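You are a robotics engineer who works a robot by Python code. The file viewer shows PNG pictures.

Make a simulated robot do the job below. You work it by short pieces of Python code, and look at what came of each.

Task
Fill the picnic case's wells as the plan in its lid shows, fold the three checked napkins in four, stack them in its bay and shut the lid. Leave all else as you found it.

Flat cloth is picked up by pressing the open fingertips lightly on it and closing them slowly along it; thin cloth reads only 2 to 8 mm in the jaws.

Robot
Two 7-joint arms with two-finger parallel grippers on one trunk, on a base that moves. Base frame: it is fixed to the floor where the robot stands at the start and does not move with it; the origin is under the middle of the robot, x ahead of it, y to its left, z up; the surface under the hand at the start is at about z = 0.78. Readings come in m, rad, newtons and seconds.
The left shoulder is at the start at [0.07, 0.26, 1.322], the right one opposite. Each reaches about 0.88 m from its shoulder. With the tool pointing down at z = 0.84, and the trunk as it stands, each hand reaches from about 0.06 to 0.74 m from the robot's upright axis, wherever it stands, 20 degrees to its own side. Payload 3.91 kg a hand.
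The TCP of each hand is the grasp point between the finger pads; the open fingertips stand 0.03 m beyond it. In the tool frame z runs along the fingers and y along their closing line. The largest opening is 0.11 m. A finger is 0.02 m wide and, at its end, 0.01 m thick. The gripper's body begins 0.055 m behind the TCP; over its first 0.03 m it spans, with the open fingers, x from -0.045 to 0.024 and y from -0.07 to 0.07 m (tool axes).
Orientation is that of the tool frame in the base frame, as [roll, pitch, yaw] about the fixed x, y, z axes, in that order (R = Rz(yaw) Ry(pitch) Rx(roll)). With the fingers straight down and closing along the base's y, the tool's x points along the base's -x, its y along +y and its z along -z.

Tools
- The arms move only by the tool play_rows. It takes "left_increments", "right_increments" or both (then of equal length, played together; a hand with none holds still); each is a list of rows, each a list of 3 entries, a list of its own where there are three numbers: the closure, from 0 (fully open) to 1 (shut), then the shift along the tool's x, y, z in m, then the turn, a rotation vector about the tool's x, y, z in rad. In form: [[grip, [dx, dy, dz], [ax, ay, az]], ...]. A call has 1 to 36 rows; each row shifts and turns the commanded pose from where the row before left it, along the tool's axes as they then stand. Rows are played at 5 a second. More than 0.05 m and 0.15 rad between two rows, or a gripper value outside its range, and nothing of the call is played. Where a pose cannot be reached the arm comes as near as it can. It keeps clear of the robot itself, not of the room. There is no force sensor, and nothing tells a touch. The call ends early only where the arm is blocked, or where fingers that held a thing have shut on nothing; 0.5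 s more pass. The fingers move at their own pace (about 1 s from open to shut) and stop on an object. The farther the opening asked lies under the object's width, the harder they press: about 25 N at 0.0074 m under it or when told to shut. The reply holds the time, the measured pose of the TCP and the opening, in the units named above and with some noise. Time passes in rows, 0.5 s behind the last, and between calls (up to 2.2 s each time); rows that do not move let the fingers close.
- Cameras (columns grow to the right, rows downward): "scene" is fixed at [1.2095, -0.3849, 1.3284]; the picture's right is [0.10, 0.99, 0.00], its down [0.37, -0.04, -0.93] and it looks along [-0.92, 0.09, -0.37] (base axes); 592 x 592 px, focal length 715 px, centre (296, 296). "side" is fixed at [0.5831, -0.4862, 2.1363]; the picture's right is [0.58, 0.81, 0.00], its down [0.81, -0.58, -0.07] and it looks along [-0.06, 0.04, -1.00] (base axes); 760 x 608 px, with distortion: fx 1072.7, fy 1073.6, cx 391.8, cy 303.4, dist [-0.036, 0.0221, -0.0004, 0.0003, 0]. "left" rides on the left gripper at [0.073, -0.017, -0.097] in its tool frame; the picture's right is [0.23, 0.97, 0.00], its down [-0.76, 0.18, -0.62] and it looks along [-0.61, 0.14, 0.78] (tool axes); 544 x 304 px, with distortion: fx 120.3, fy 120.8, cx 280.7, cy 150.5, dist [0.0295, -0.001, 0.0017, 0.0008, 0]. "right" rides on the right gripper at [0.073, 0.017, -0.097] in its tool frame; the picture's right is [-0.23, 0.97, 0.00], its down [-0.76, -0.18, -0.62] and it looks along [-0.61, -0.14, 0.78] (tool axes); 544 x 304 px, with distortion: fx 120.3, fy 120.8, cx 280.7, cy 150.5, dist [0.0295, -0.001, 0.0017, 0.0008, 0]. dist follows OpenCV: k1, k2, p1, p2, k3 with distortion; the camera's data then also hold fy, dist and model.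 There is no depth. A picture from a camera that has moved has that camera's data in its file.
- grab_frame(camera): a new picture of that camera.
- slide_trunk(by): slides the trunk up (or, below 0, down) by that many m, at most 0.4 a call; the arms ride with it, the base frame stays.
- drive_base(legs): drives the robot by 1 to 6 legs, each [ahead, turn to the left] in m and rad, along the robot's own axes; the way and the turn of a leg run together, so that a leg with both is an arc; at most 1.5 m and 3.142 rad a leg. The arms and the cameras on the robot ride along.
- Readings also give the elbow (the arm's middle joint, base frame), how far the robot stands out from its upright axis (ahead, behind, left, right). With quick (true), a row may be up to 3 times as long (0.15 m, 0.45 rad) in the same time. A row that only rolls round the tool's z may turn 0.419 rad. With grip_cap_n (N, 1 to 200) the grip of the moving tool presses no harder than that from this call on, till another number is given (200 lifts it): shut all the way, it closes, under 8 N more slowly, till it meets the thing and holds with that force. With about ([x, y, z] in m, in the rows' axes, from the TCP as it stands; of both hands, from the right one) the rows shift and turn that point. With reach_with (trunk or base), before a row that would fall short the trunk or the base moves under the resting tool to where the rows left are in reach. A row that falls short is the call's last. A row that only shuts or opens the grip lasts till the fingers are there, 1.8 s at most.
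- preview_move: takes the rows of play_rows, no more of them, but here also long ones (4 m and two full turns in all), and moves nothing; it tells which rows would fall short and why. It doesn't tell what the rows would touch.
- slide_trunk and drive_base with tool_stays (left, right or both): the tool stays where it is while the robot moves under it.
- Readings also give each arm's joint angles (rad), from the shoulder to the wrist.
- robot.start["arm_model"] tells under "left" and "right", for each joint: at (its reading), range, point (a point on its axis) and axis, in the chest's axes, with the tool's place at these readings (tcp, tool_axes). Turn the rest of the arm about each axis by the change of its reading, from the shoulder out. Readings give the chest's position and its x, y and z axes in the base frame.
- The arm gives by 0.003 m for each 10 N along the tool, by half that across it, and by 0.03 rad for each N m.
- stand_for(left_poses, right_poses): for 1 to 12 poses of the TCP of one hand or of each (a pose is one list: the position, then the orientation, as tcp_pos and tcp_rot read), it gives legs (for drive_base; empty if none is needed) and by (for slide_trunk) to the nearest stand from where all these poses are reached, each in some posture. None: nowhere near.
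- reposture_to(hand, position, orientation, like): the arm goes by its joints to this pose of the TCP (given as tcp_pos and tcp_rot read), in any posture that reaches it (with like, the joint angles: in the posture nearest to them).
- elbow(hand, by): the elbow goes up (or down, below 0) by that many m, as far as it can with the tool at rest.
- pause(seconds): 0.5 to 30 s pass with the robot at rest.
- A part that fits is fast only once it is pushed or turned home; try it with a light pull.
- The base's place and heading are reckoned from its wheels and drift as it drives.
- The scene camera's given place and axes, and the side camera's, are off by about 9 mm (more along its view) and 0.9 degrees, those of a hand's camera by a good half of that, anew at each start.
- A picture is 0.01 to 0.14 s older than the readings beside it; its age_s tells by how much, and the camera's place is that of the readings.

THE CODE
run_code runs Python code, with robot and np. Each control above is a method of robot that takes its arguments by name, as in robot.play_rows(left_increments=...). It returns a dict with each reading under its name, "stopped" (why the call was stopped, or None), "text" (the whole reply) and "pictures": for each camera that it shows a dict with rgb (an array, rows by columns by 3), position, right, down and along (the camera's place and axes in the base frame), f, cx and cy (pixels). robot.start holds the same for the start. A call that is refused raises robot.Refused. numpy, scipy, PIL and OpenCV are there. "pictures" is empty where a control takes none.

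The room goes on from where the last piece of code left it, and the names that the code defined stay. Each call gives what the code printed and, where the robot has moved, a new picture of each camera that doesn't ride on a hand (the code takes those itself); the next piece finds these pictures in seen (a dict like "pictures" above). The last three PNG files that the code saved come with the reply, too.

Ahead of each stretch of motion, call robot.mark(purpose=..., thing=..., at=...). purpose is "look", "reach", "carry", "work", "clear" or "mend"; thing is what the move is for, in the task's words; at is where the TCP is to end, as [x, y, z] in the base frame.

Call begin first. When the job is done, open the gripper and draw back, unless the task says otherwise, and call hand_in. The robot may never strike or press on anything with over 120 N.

Request:
begin()

```text
The code runs in /workdir/runs/start0.
time_s: 0.0
left_tcp_pos: [0.4552, -0.0433, 1.187]
left_tcp_rot: [3.14, 0.0, -3.142]
left_opening: 0.1099
left_joint angles: [2.356, -0.206, -2.213, 1.714, -0.651, 0.653, -2.735]
left_elbow: [0.342, 0.158, 1.567]
right_tcp_pos: [0.3996, -0.4968, 1.1452]
right_tcp_rot: [3.142, 0.0, -3.142]
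right_opening: 0.1099
right_joint angles: [-0.48, 2.093, 0.339, 2.044, -1.182, 0.316, 2.32]
right_elbow: [0.187, -0.583, 1.483]
trunk travel left (down, up): [-0.832, 0.108]
robot x, y, heading: [0.0025, 0.0003, 0.0]
stands out: [0.51, 0.28, 0.33, 0.67]
chest position: [0.0002, -0.0003, 1.3217]
chest axes: [[1.0, 0.0, -0.0001], [0.0, 1.0, 0.0003], [0.0001, -0.0003, 1.0]]
at 0 s; pictures: scene, side
```

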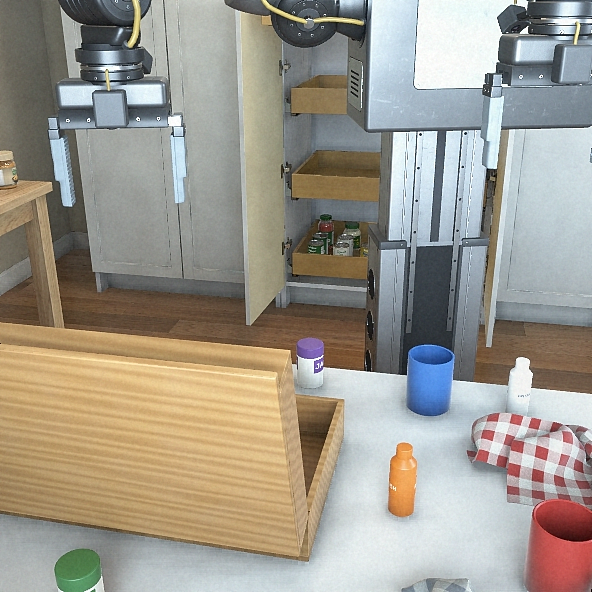

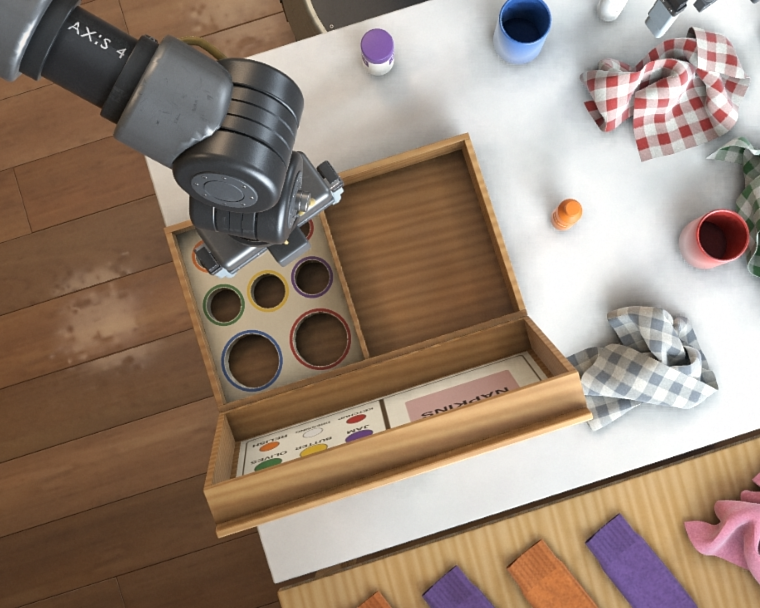

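```python
from PIL import Image
import cv2, json
print({k:(v if k not in('pictures',) else list(v)) for k,v in robot.start.items() if k not in ('text',)})
def save(p,name,s=1):
    im=Image.fromarray(p['rgb'].astype(np.uint8))
    if s!=1: im=im.resize((int(im.width*s),int(im.height*s)),Image.LANCZOS)
    im.save(name)
L=robot.grab_frame(camera='left'); R=robot.grab_frame(camera='right')
print(L['text'])
L=L['pictures']['left'];R=R['pictures']['right']
print({k:v for k,v in L.items() if k!='rgb'})
save(L,'L.png',2.5);save(R,'R.png',2.5)
S0=robot.start['pictures']['side']; C0=robot.start['pictures']['scene']
print({k:v for k,v in S0.items() if k!='rgb'})
print({k:v for k,v in C0.items() if k!='rgb'})
save(S0,'S.png',2)
```

```text
{'stopped': None, 'time_s': 0.0, 'left_tcp_pos': [0.4552, -0.0433, 1.187], 'left_tcp_rot': [3.14, 0.0, -3.142], 'left_opening': 0.1099, 'left_joint angles': [2.356, -0.206, -2.213, 1.714, -0.651, 0.653, -2.735], 'left_elbow': [0.342, 0.158, 1.567], 'right_tcp_pos': [0.3996, -0.4968, 1.1452], 'right_tcp_rot': [3.142, 0.0, -3.142], 'right_opening': 0.1099, 'right_joint angles': [-0.48, 2.093, 0.339, 2.044, -1.182, 0.316, 2.32], 'right_elbow': [0.187, -0.583, 1.483], 'trunk travel left (down, up)': [-0.832, 0.108], 'robot x, y, heading': [0.0025, 0.0003, 0.0], 'stands out': [0.51, 0.28, 0.33, 0.67], 'chest position': [0.0002, -0.0003, 1.3217], 'chest axes': [[1.0, 0.0, -0.0001], [0.0, 1.0, 0.0003], [0.0001, -0.0003, 1.0]], 'pictures': ['scene', 'right', 'left', 'side'], 'arm_model': {'left': {'at': [2.35532, -0.20595, -2.21255, 1.71461, -0.65031, 0.65293, -2.73476], 'range': [[-1.15192, 2.96706], [-0.40143, 2.56563], [-2.56563, 2.56563], [0.03491, 2.51327], [-1.46608, 1.46608], [-2.00713, 2.00713], [-3.00197, 3.00197]], 'point': [[0.0698, 0.1881,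 0.0], [0.0698, 0.2605, 0.0], [0.1484, 0.2373, 0.0785], [0.3414, 0.1589, 0.245], [0.4115, -0.0242, 0.1171], [0.4548, -0.0428, 0.0555], [0.4548, -0.0428, 0.0005]], 'axis': [[0.0, -1.0, 0.0003], [-0.7066, 0.0002, 0.7076], [-0.6926, 0.2044, -0.6917], [0.6527, 0.5859, -0.4804], [-0.7295, 0.3146, -0.6074], [0.3955, 0.9185, 0.0007], [-0.0001, -0.0007, 1.0]], 'slides': [False, False, False, False, False, False, False], 'tcp': [0.4548, -0.0427, -0.1345], 'tool_axes': [[-1.0, -0.0002, -0.0001], [-0.0002, 1.0, 0.0007], [0.0001, 0.0007, -1.0]]}, 'right': {'at': [-0.47997, 2.09213, 0.33894, 2.04413, -1.18124, 0.31678, 2.31919], 'range': [[-1.15192, 2.96706], [-0.40143, 2.56563], [-2.56563, 2.56563], [0.03491, 2.51327], [-1.46608, 1.46608], [-2.00713, 2.00713], [-3.00197, 3.00197]], 'point': [[0.0698, -0.1874, 0.0001], [0.0698, -0.2598, 0.0002], [0.0959, -0.3582, 0.0503], [0.1869, -0.5828, 0.1618], [0.3829, -0.4784, 0.0876], [0.3993, -0.4962, 0.014], [0.3993, -0.4962, -0.041]], 'axis': [[0.0, -1.0, 0.0003], [-0.8871, 0.0001, 0.4616], [0.2299, -0.8671, 0.442], [0.0826, 0.4699, 0.8788], [0.6466, -0.6963, 0.3115], [0.7328, 0.6804, -0.0004], [-0.0003, -0.0004, -1.0]], 'slides': [False, False, False, False, False, False, False], 'tcp': [0.3993, -0.4962, -0.176], 'tool_axes': [[-1.0, 0.0001, 0.0003], [0.0001, 1.0, -0.0004], [-0.0003, -0.0004, -1.0]]}}}
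taken
{'position': array([ 0.382 , -0.0608,  1.2849]), 'right': array([-0.2273,  0.9738,  0.0013]), 'down': array([0.7608, 0.1767, 0.6245]), 'along': array([ 0.6079,  0.143 , -0.781 ]), 'f': 120.3, 'cx': 280.7, 'cy': 150.5, 'fy': 120.8, 'dist': array([ 0.0295, -0.001 ,  0.0017,  0.0008,  0.    ]), 'model': 'radial', 'age_s': 0.079}
{'position': array([ 0.5831, -0.4862,  2.1363]), 'right': array([0.5847, 0.8112, 0.    ]), 'down': array([ 0.809 , -0.5831, -0.0738]), 'along': array([-0.0599,  0.0432, -0.9973]), 'f': 1072.7, 'cx': 391.8, 'cy': 303.4, 'fy': 1073.6, 'dist': array([-0.036 ,  0.0221, -0.0004,  0.0003,  0.    ]), 'model': 'radial', 'age_s': 0.065}
{'position': array([ 1.2095, -0.3849,  1.3284]), 'right': array([0.1017, 0.9948, 0.    ]), 'down': array([ 0.3705, -0.0379, -0.9281]), 'along': array([-0.9232,  0.0944, -0.3724]), 'f': 714.9, 'cx': 296.0, 'cy': 296.0, 'age_s': 0.061}
at 0 s; pictures: L.png, R.png, S.png
```

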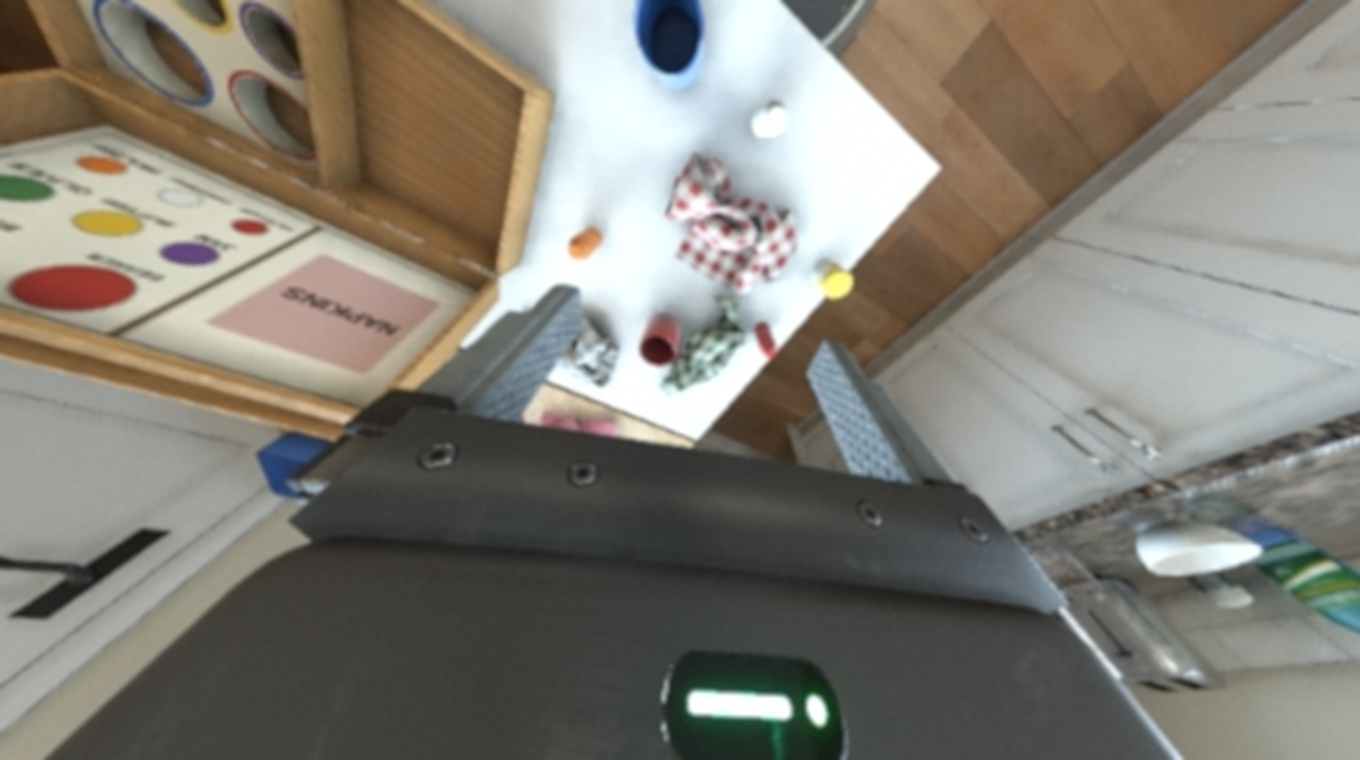

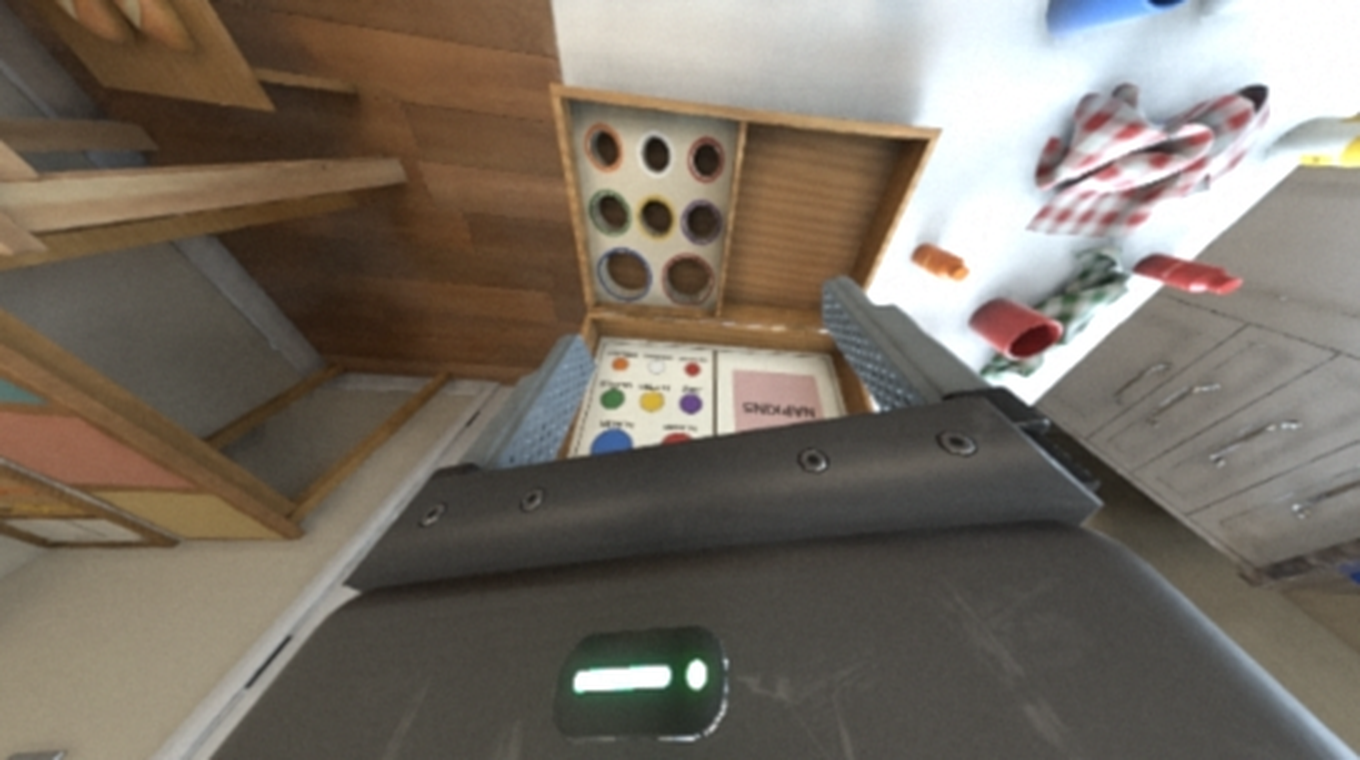

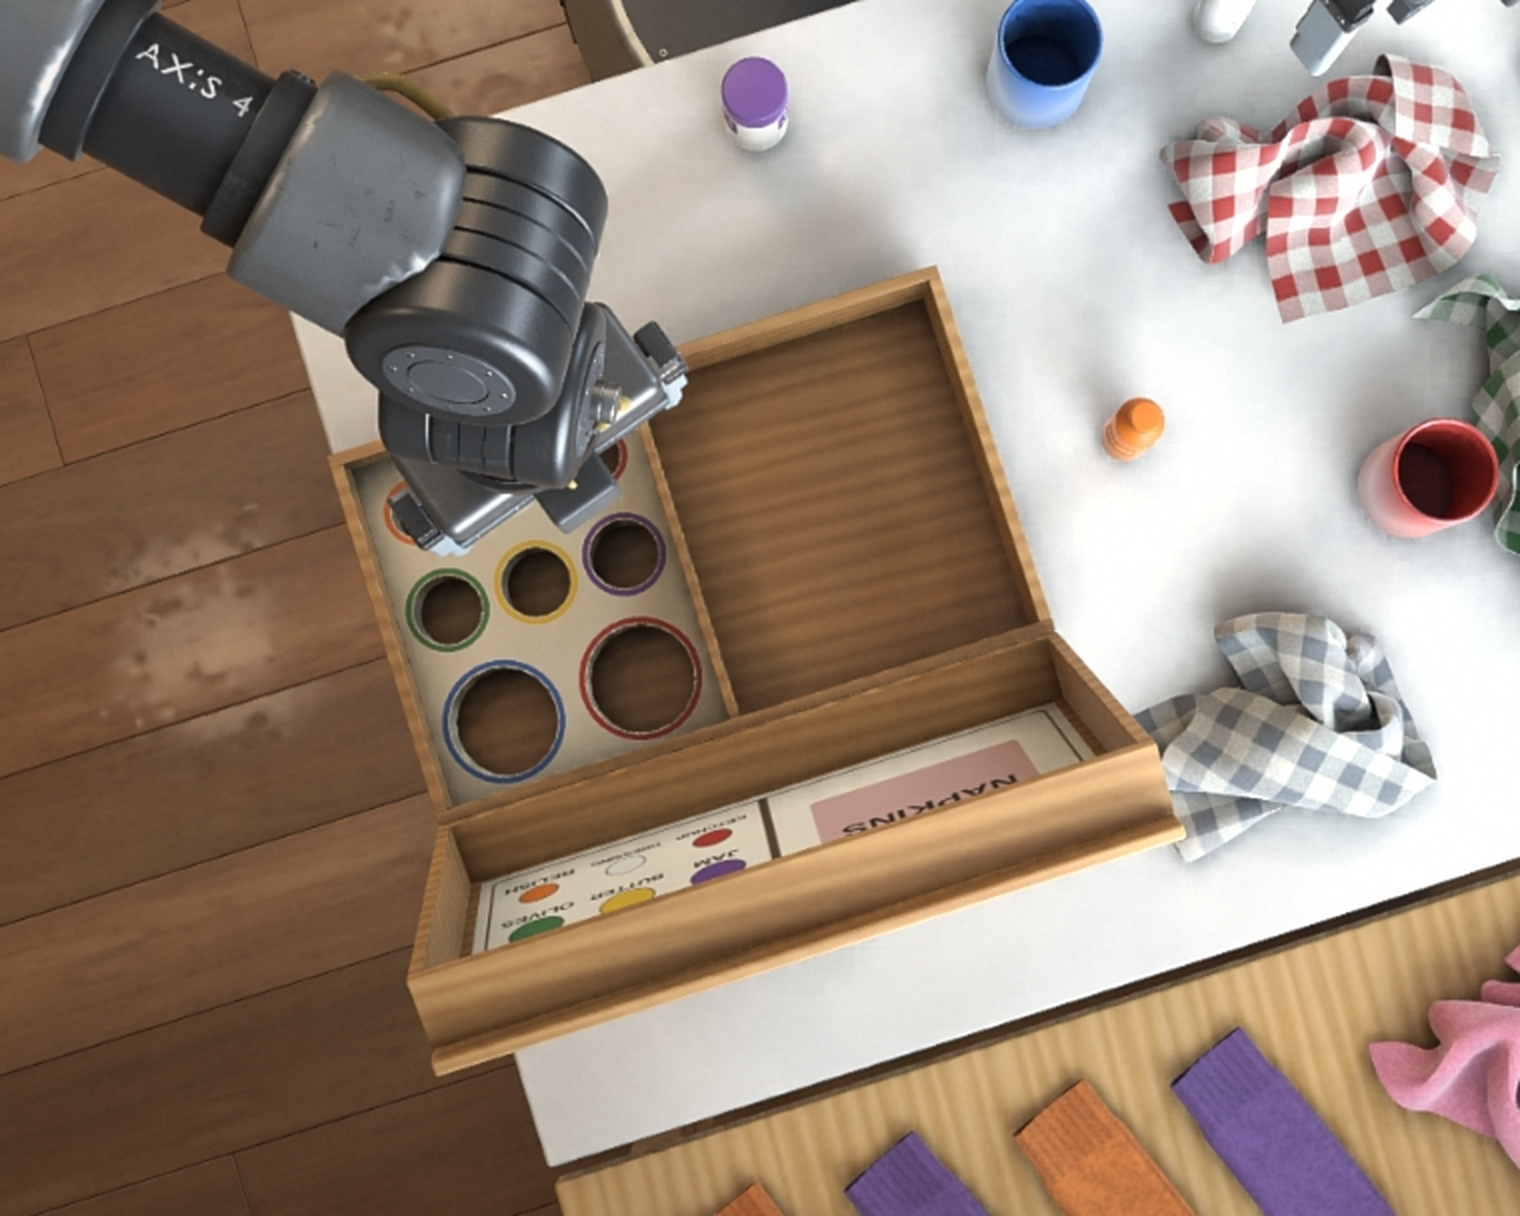

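```python
from scipy.spatial.transform import Rotation as Rot
def camR(p): return np.array([p['right'],p['down'],p['along']],float)
def camK(p): return np.array([[p['f'],0,p['cx']],[0,p.get('fy',p['f']) or p['f'],p['cy']],[0,0,1.]])
def camD(p):
    d=p.get('dist',None)
    return np.zeros(5) if d is None else np.array(d,float)
def proj(p,X):
    X=np.asarray(X,float); sh=X.shape[:-1]
    Xc=(X.reshape(-1,3)-p['position'])@camR(p).T
    z=Xc[:,2]; x=Xc[:,0]/z; y=Xc[:,1]/z
    k1,k2,p1,p2,k3=camD(p); r2=x*x+y*y
    f=1+k1*r2+k2*r2**2+k3*r2**3
    xd=x*f+2*p1*x*y+p2*(r2+2*x*x); yd=y*f+p1*(r2+2*y*y)+2*p2*x*y
    K=camK(p)
    uv=np.stack([K[0,0]*xd+K[0,2],K[1,1]*yd+K[1,2]],-1)
    uv[(z<=0.005)|(r2>12)]=-1e4
    return uv.reshape(sh+(2,))
def ray(p,u,v):
    K=camK(p); k1,k2,p1,p2,k3=camD(p)
    xd=(u-K[0,2])/K[0,0]; yd=(v-K[1,2])/K[1,1]; x,y=xd,yd
    for i in range(60):
        r2=x*x+y*y; f=1+k1*r2+k2*r2**2+k3*r2**3
        x=(xd-(2*p1*x*y+p2*(r2+2*x*x)))/f; y=(yd-(p1*(r2+2*y*y)+2*p2*x*y))/f
    d=np.array([x,y,1.])@camR(p)
    return d/np.linalg.norm(d)
def onz(p,u,v,z):
    d=ray(p,u,v); o=np.array(p['position'],float)
    return o+d*(z-o[2])/d[2]
def tri(obs):
    A=np.zeros((3,3));b=np.zeros(3)
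    for p,u,v in obs:
        d=ray(p,u,v);M=np.eye(3)-np.outer(d,d);A+=M;b+=M@p['position']
    X=np.linalg.solve(A,b)
    return X,[np.round(proj(p,X)-[u,v],1) for p,u,v in obs]
def ortho(p,z,x0,x1,y0,y1,res=0.001,grid=0.1):
    # up = +x, left = +y
    xs=np.arange(x1,x0,-res); ys=np.arange(y1,y0,-res)
    X,Y=np.meshgrid(xs,ys,indexing='ij')
    uv=proj(p,np.stack([X,Y,np.full_like(X,z)],-1)).astype(np.float32)
    im=cv2.remap(p['rgb'].astype(np.uint8),uv[...,0],uv[...,1],cv2.INTER_CUBIC)
    if grid:
        ov=im.copy()
        for g in np.arange(np.ceil(x0/grid)*grid,x1,grid):
            r=int(round((x1-g)/res)); cv2.line(ov,(0,r),(im.shape[1],r),(0,255,255),1); cv2.putText(im,'%.2f'%g,(2,r-2),0,0.45,(255,0,255),1);cv2.putText(ov,'%.2f'%g,(2,r-2),0,0.45,(255,0,255),1)
        for g in np.arange(np.ceil(y0/grid)*grid,y1,grid):
            c=int(round((y1-g)/res)); cv2.line(ov,(c,0),(c,im.shape[0]),(0,255,255),1); cv2.putText(im,'%.2f'%g,(c+2,12),0,0.45,(255,0,255),1);cv2.putText(ov,'%.2f'%g,(c+2,12),0,0.45,(255,0,255),1)
        im=cv2.addWeighted(im,0.65,ov,0.35,0)
    return im
def sv(im,name): Image.fromarray(im).save(name)
sv(ortho(S0,0.78,0.0,1.2,-0.95,0.55),'a.png')
sv(ortho(L,0.78,0.0,1.2,-0.95,0.55),'b.png')
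save(C0,'c.png',2)
```

```text
at 0 s; pictures: a.png, b.png, c.png
```

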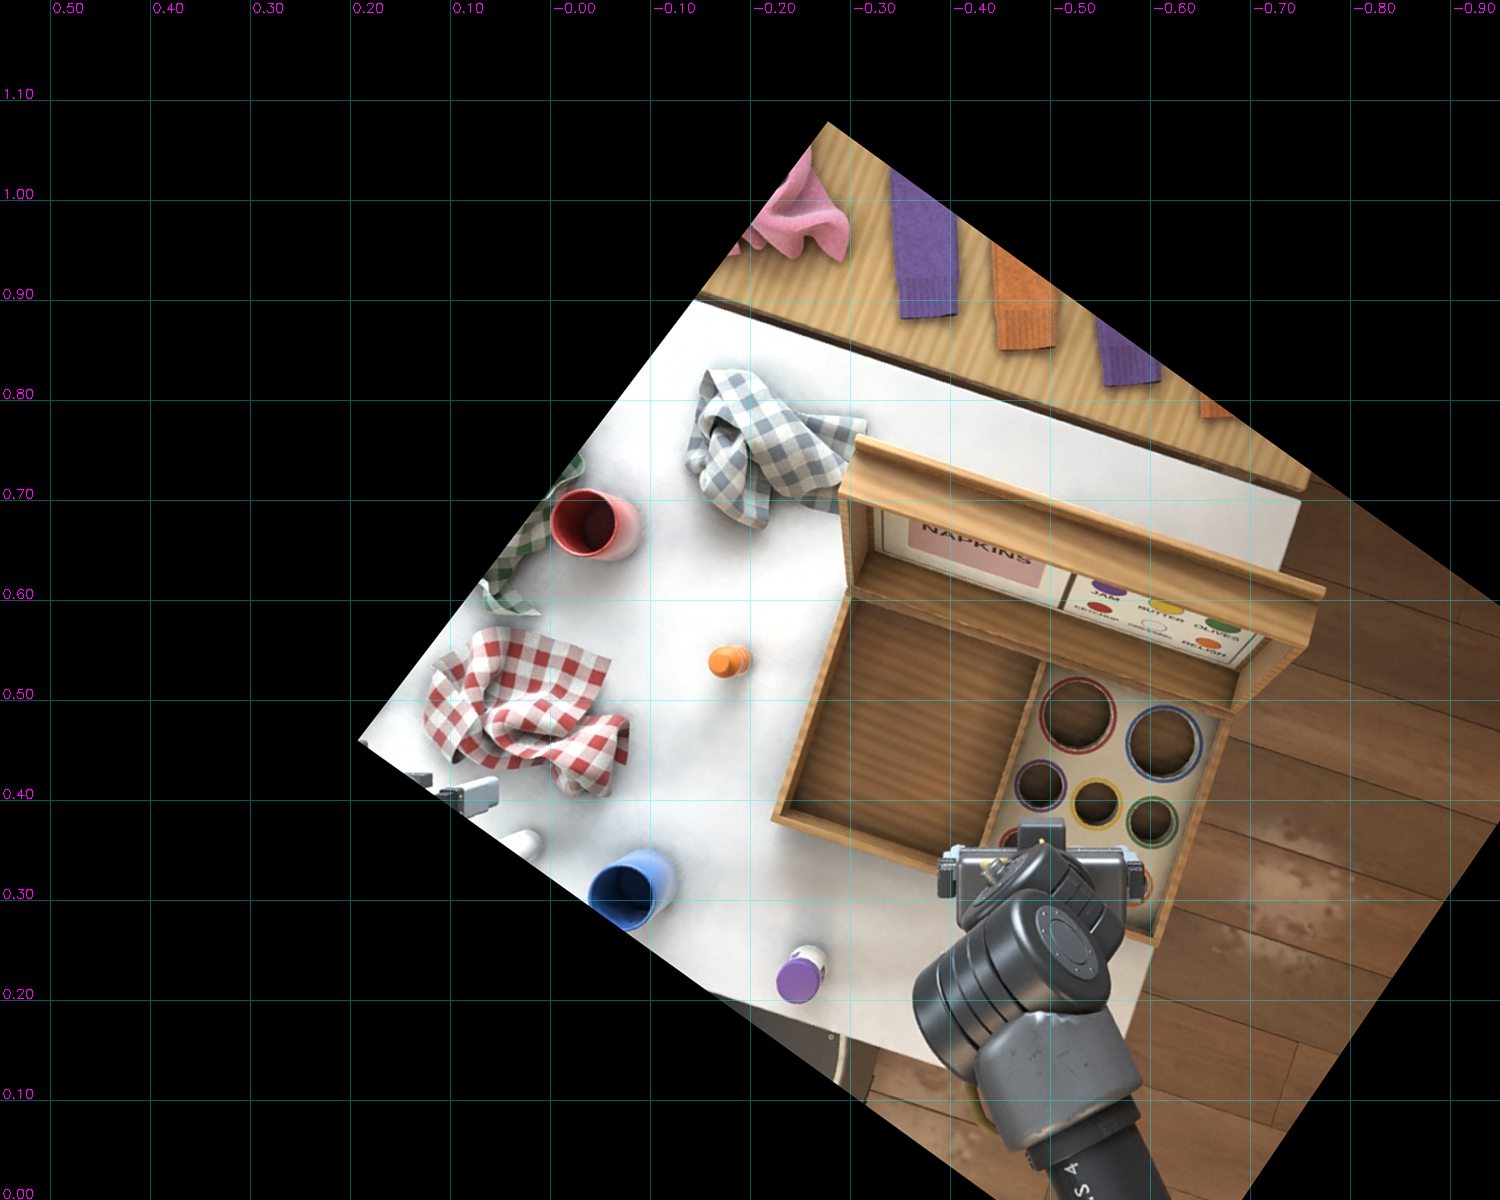

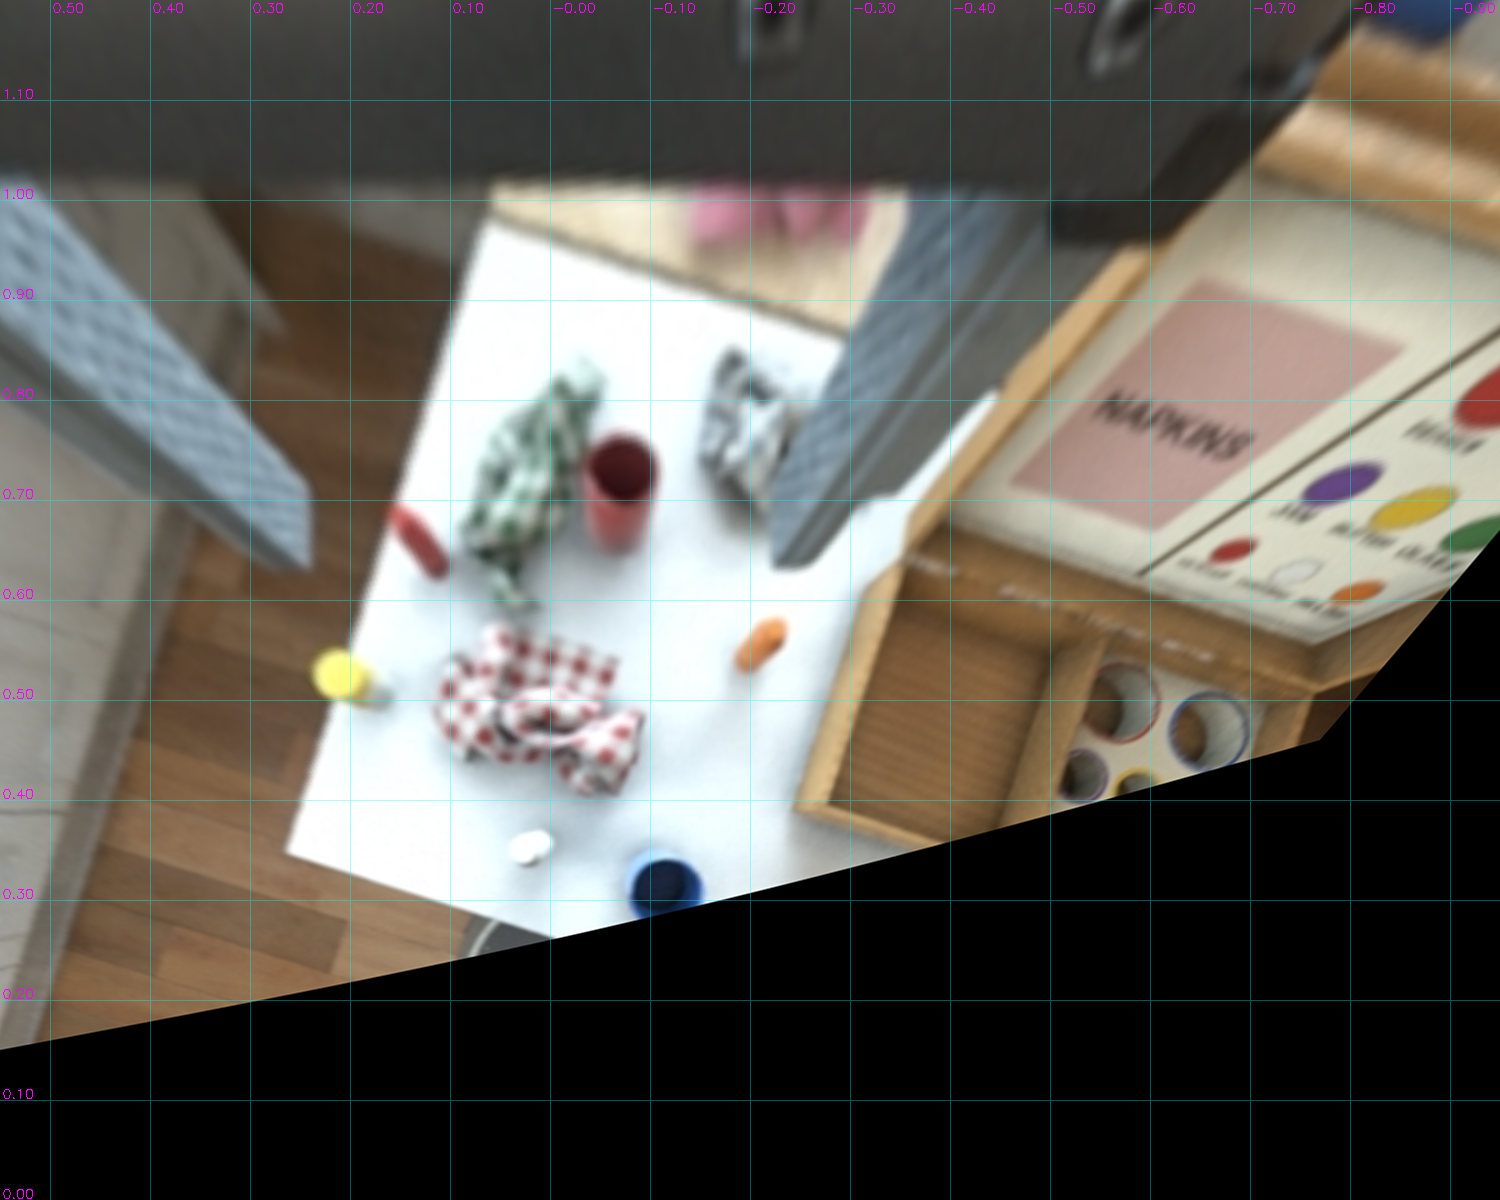

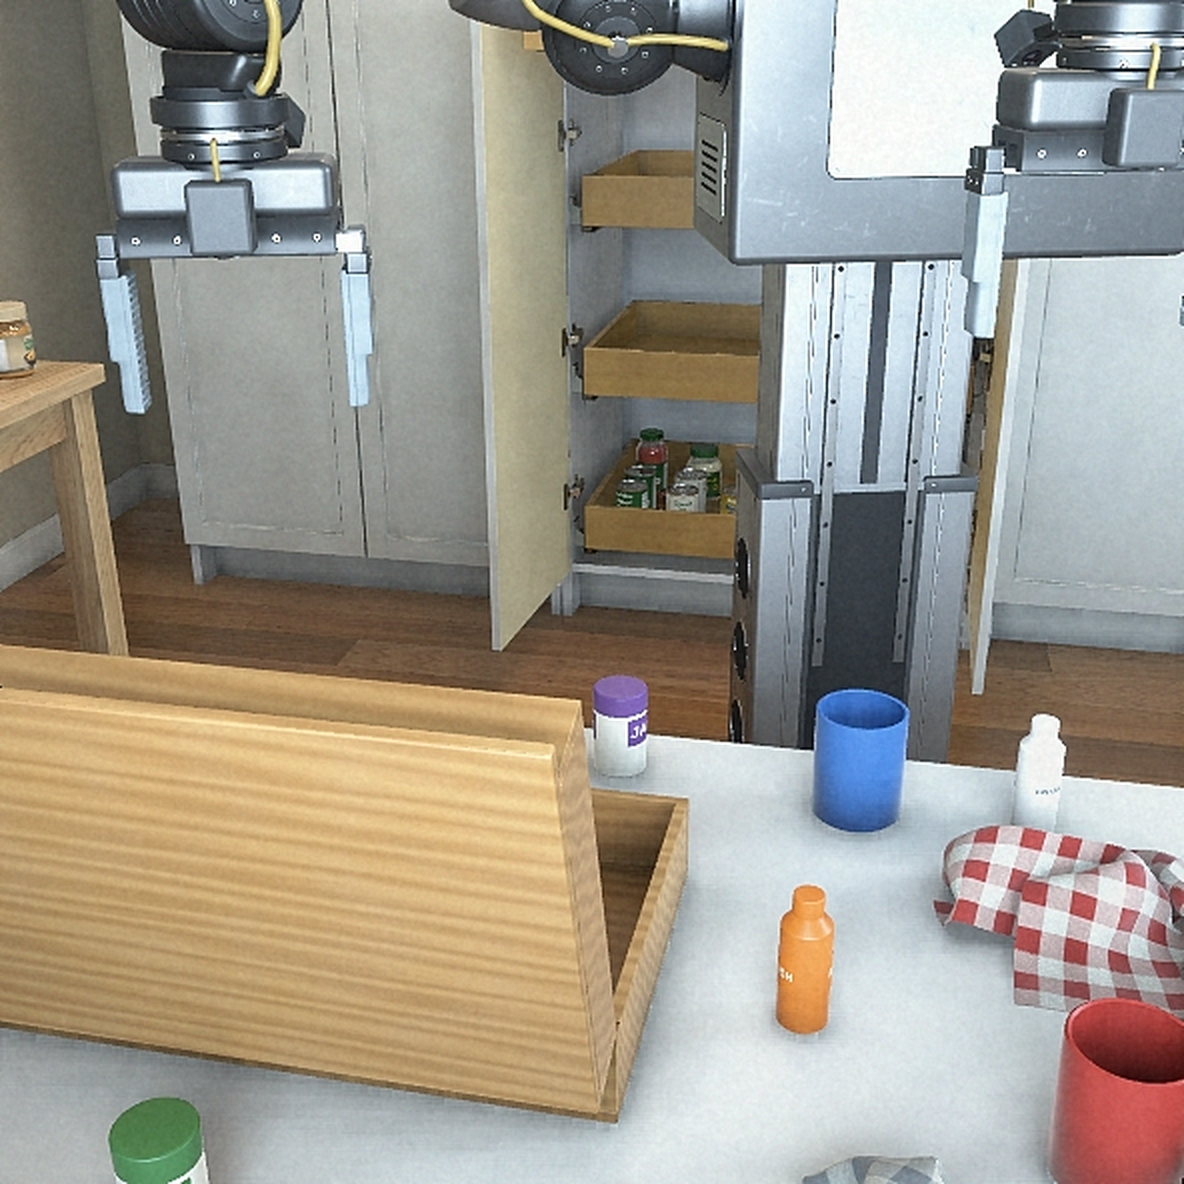

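```python
def crop(p,u0,v0,u1,v1,s,pts=None,tick=10,polys=None):
    rgb=p['rgb'] if isinstance(p,dict) else p
    # pixel centre (u,v) -> ((u-u0)*s,(v-v0)*s)
    M=np.array([[s,0,-u0*s],[0,s,-v0*s]],float)
    im=cv2.warpAffine(rgb.astype(np.uint8),M,(int((u1-u0)*s),int((v1-v0)*s)),flags=cv2.INTER_CUBIC)
    if tick:
        for u in range(int(np.ceil(u0/tick)*tick),int(u1),tick):
            c=int((u-u0)*s); cv2.line(im,(c,0),(c,8),(255,0,255),1); cv2.putText(im,str(u),(c-10,20),0,0.38,(255,0,255),1)
        for v in range(int(np.ceil(v0/tick)*tick),int(v1),tick):
            c=int((v-v0)*s); cv2.line(im,(0,c),(8,c),(255,0,255),1); cv2.putText(im,str(v),(10,c+4),0,0.38,(255,0,255),1)
    if pts is not None:
        for q in np.reshape(pts,(-1,2)):
            if abs(q).max()<5000: cv2.circle(im,(int(round((q[0]-u0)*s)),int(round((q[1]-v0)*s))),2,(255,0,0),-1)
    if polys is not None:
        for P in polys:
            P=np.asarray(P)
            if np.abs(P).max()<5000: cv2.polylines(im,[np.round((P-[u0,v0])*s*8).astype(np.int32)],False,(0,255,0),1,cv2.LINE_AA,3)
    return im
def Rm(rpy): return Rot.from_euler('xyz',rpy).as_matrix()
def tips(pos,R,op):
    P=[]
    for sy in(1,-1):
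        for yy in (op/2,op/2+0.01):
            for xx in (0.01,-0.01): P.append([xx,sy*yy,0.03])
    return np.array(pos)+np.array(P)@R.T
st=robot.start
tL=tips(st['left_tcp_pos'],Rm(st['left_tcp_rot']),0.11); tR=tips(st['right_tcp_pos'],Rm(st['right_tcp_rot']),0.11)
a=crop(C0,40,100,200,220,6,proj(C0,tR)); b=crop(C0,460,60,560,180,6,proj(C0,tL))
sv(np.hstack([a,b]),'a.png')
a=crop(R,190,90,400,200,7,proj(R,tR)); b=crop(L,170,95,380,205,7,proj(L,tL))
sv(np.vstack([a,b]),'b.png')
sv(crop(S0,600,0,760,100,8,proj(S0,tL)),'c.png')
print(onz(C0,77.5,563,0.84),onz(C0,77.5,563,0.85))
```

```text
[ 0.65529149 -0.53691854  0.84      ] [ 0.66663892 -0.53380595  0.85      ]
at 0 s; pictures: a.png, b.png, c.png
```

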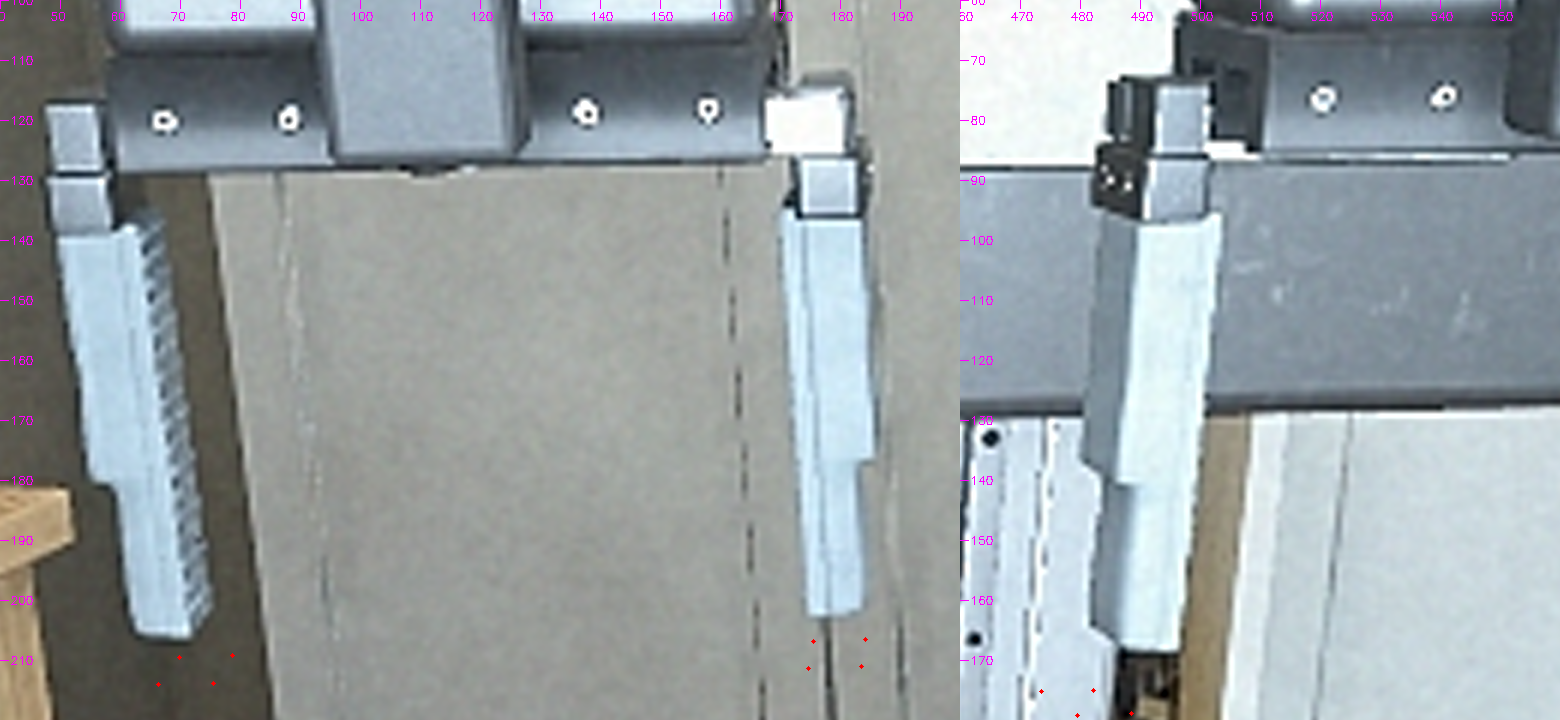

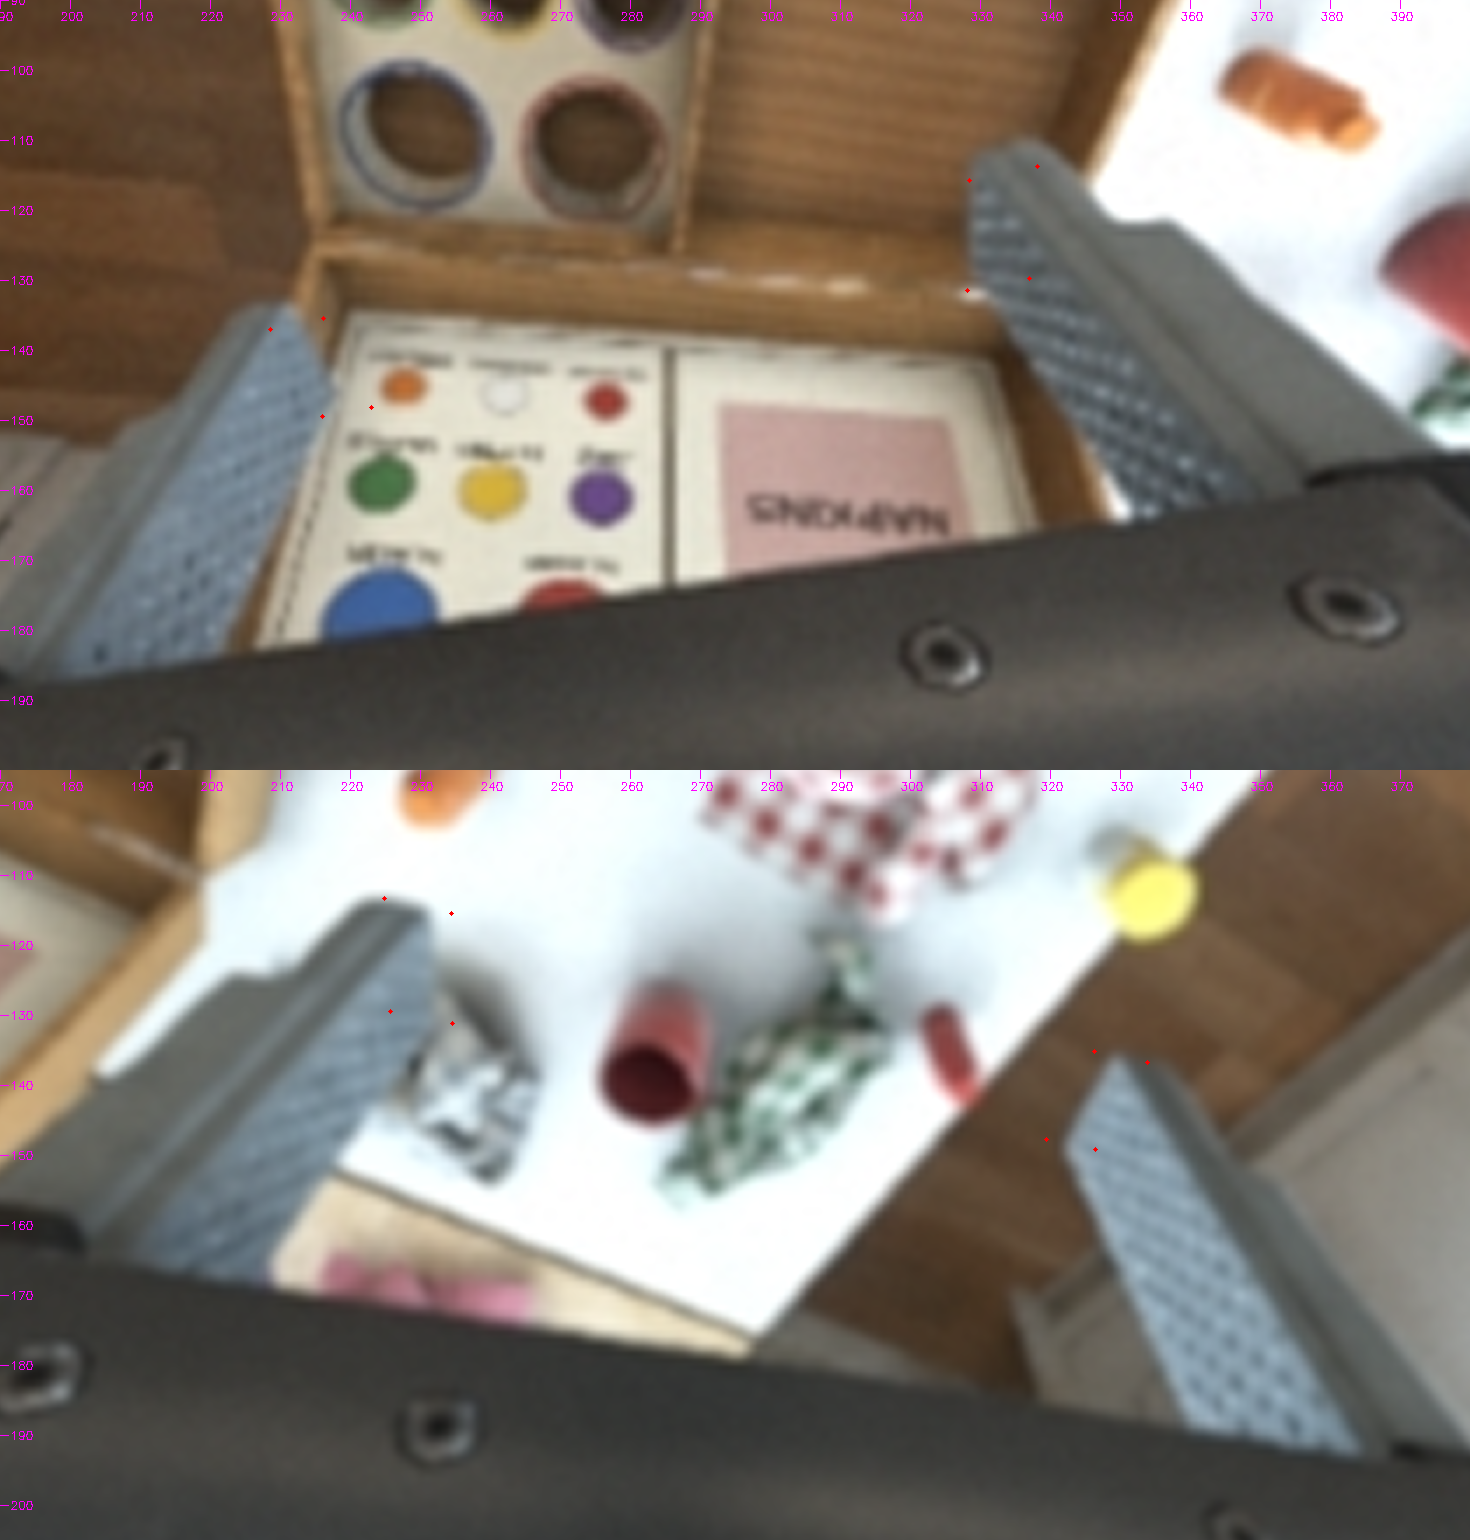

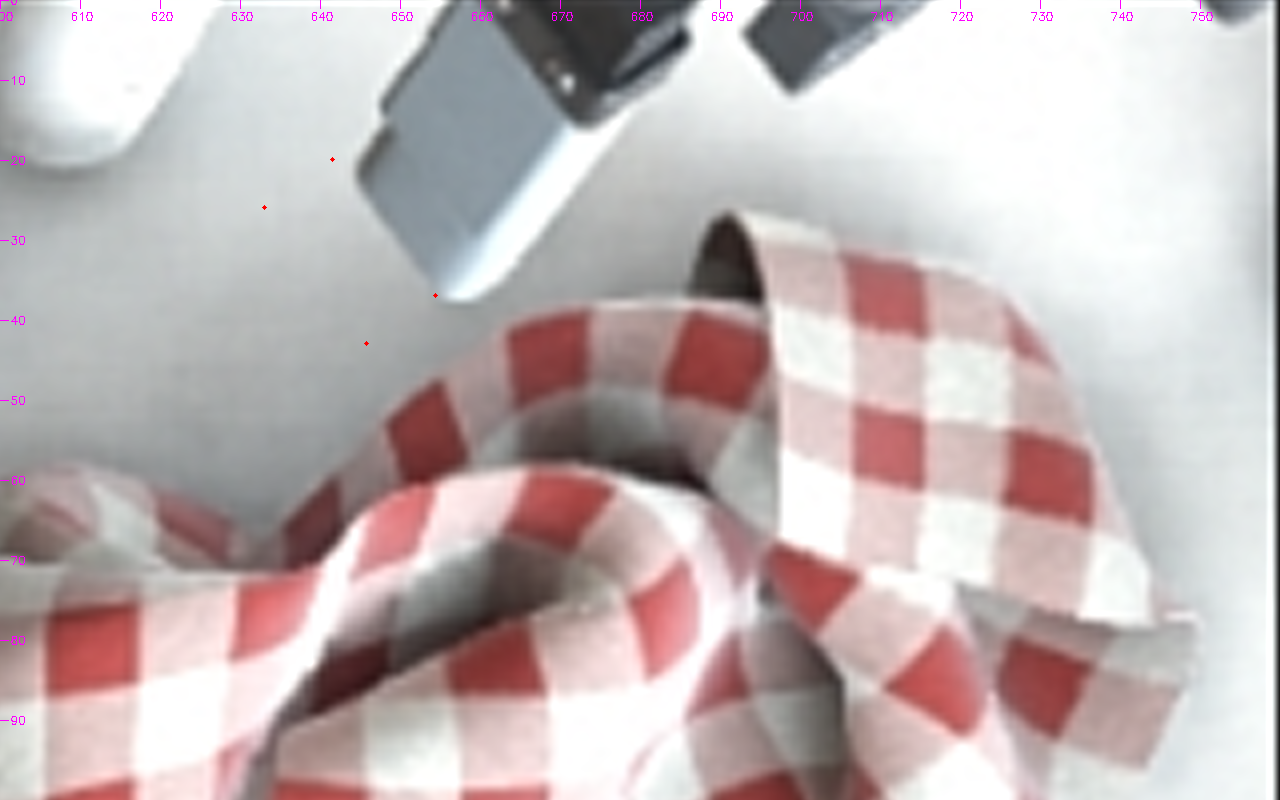

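```python
sv(crop(S0,150,110,560,440,3.8,tick=20),'a.png')
sv(crop(R,205,20,385,140,8.5),'b.png')
sv(crop(L,0,0,230,170,6.6),'c.png')
```

```text
at 0 s; pictures: a.png, b.png, c.png
```

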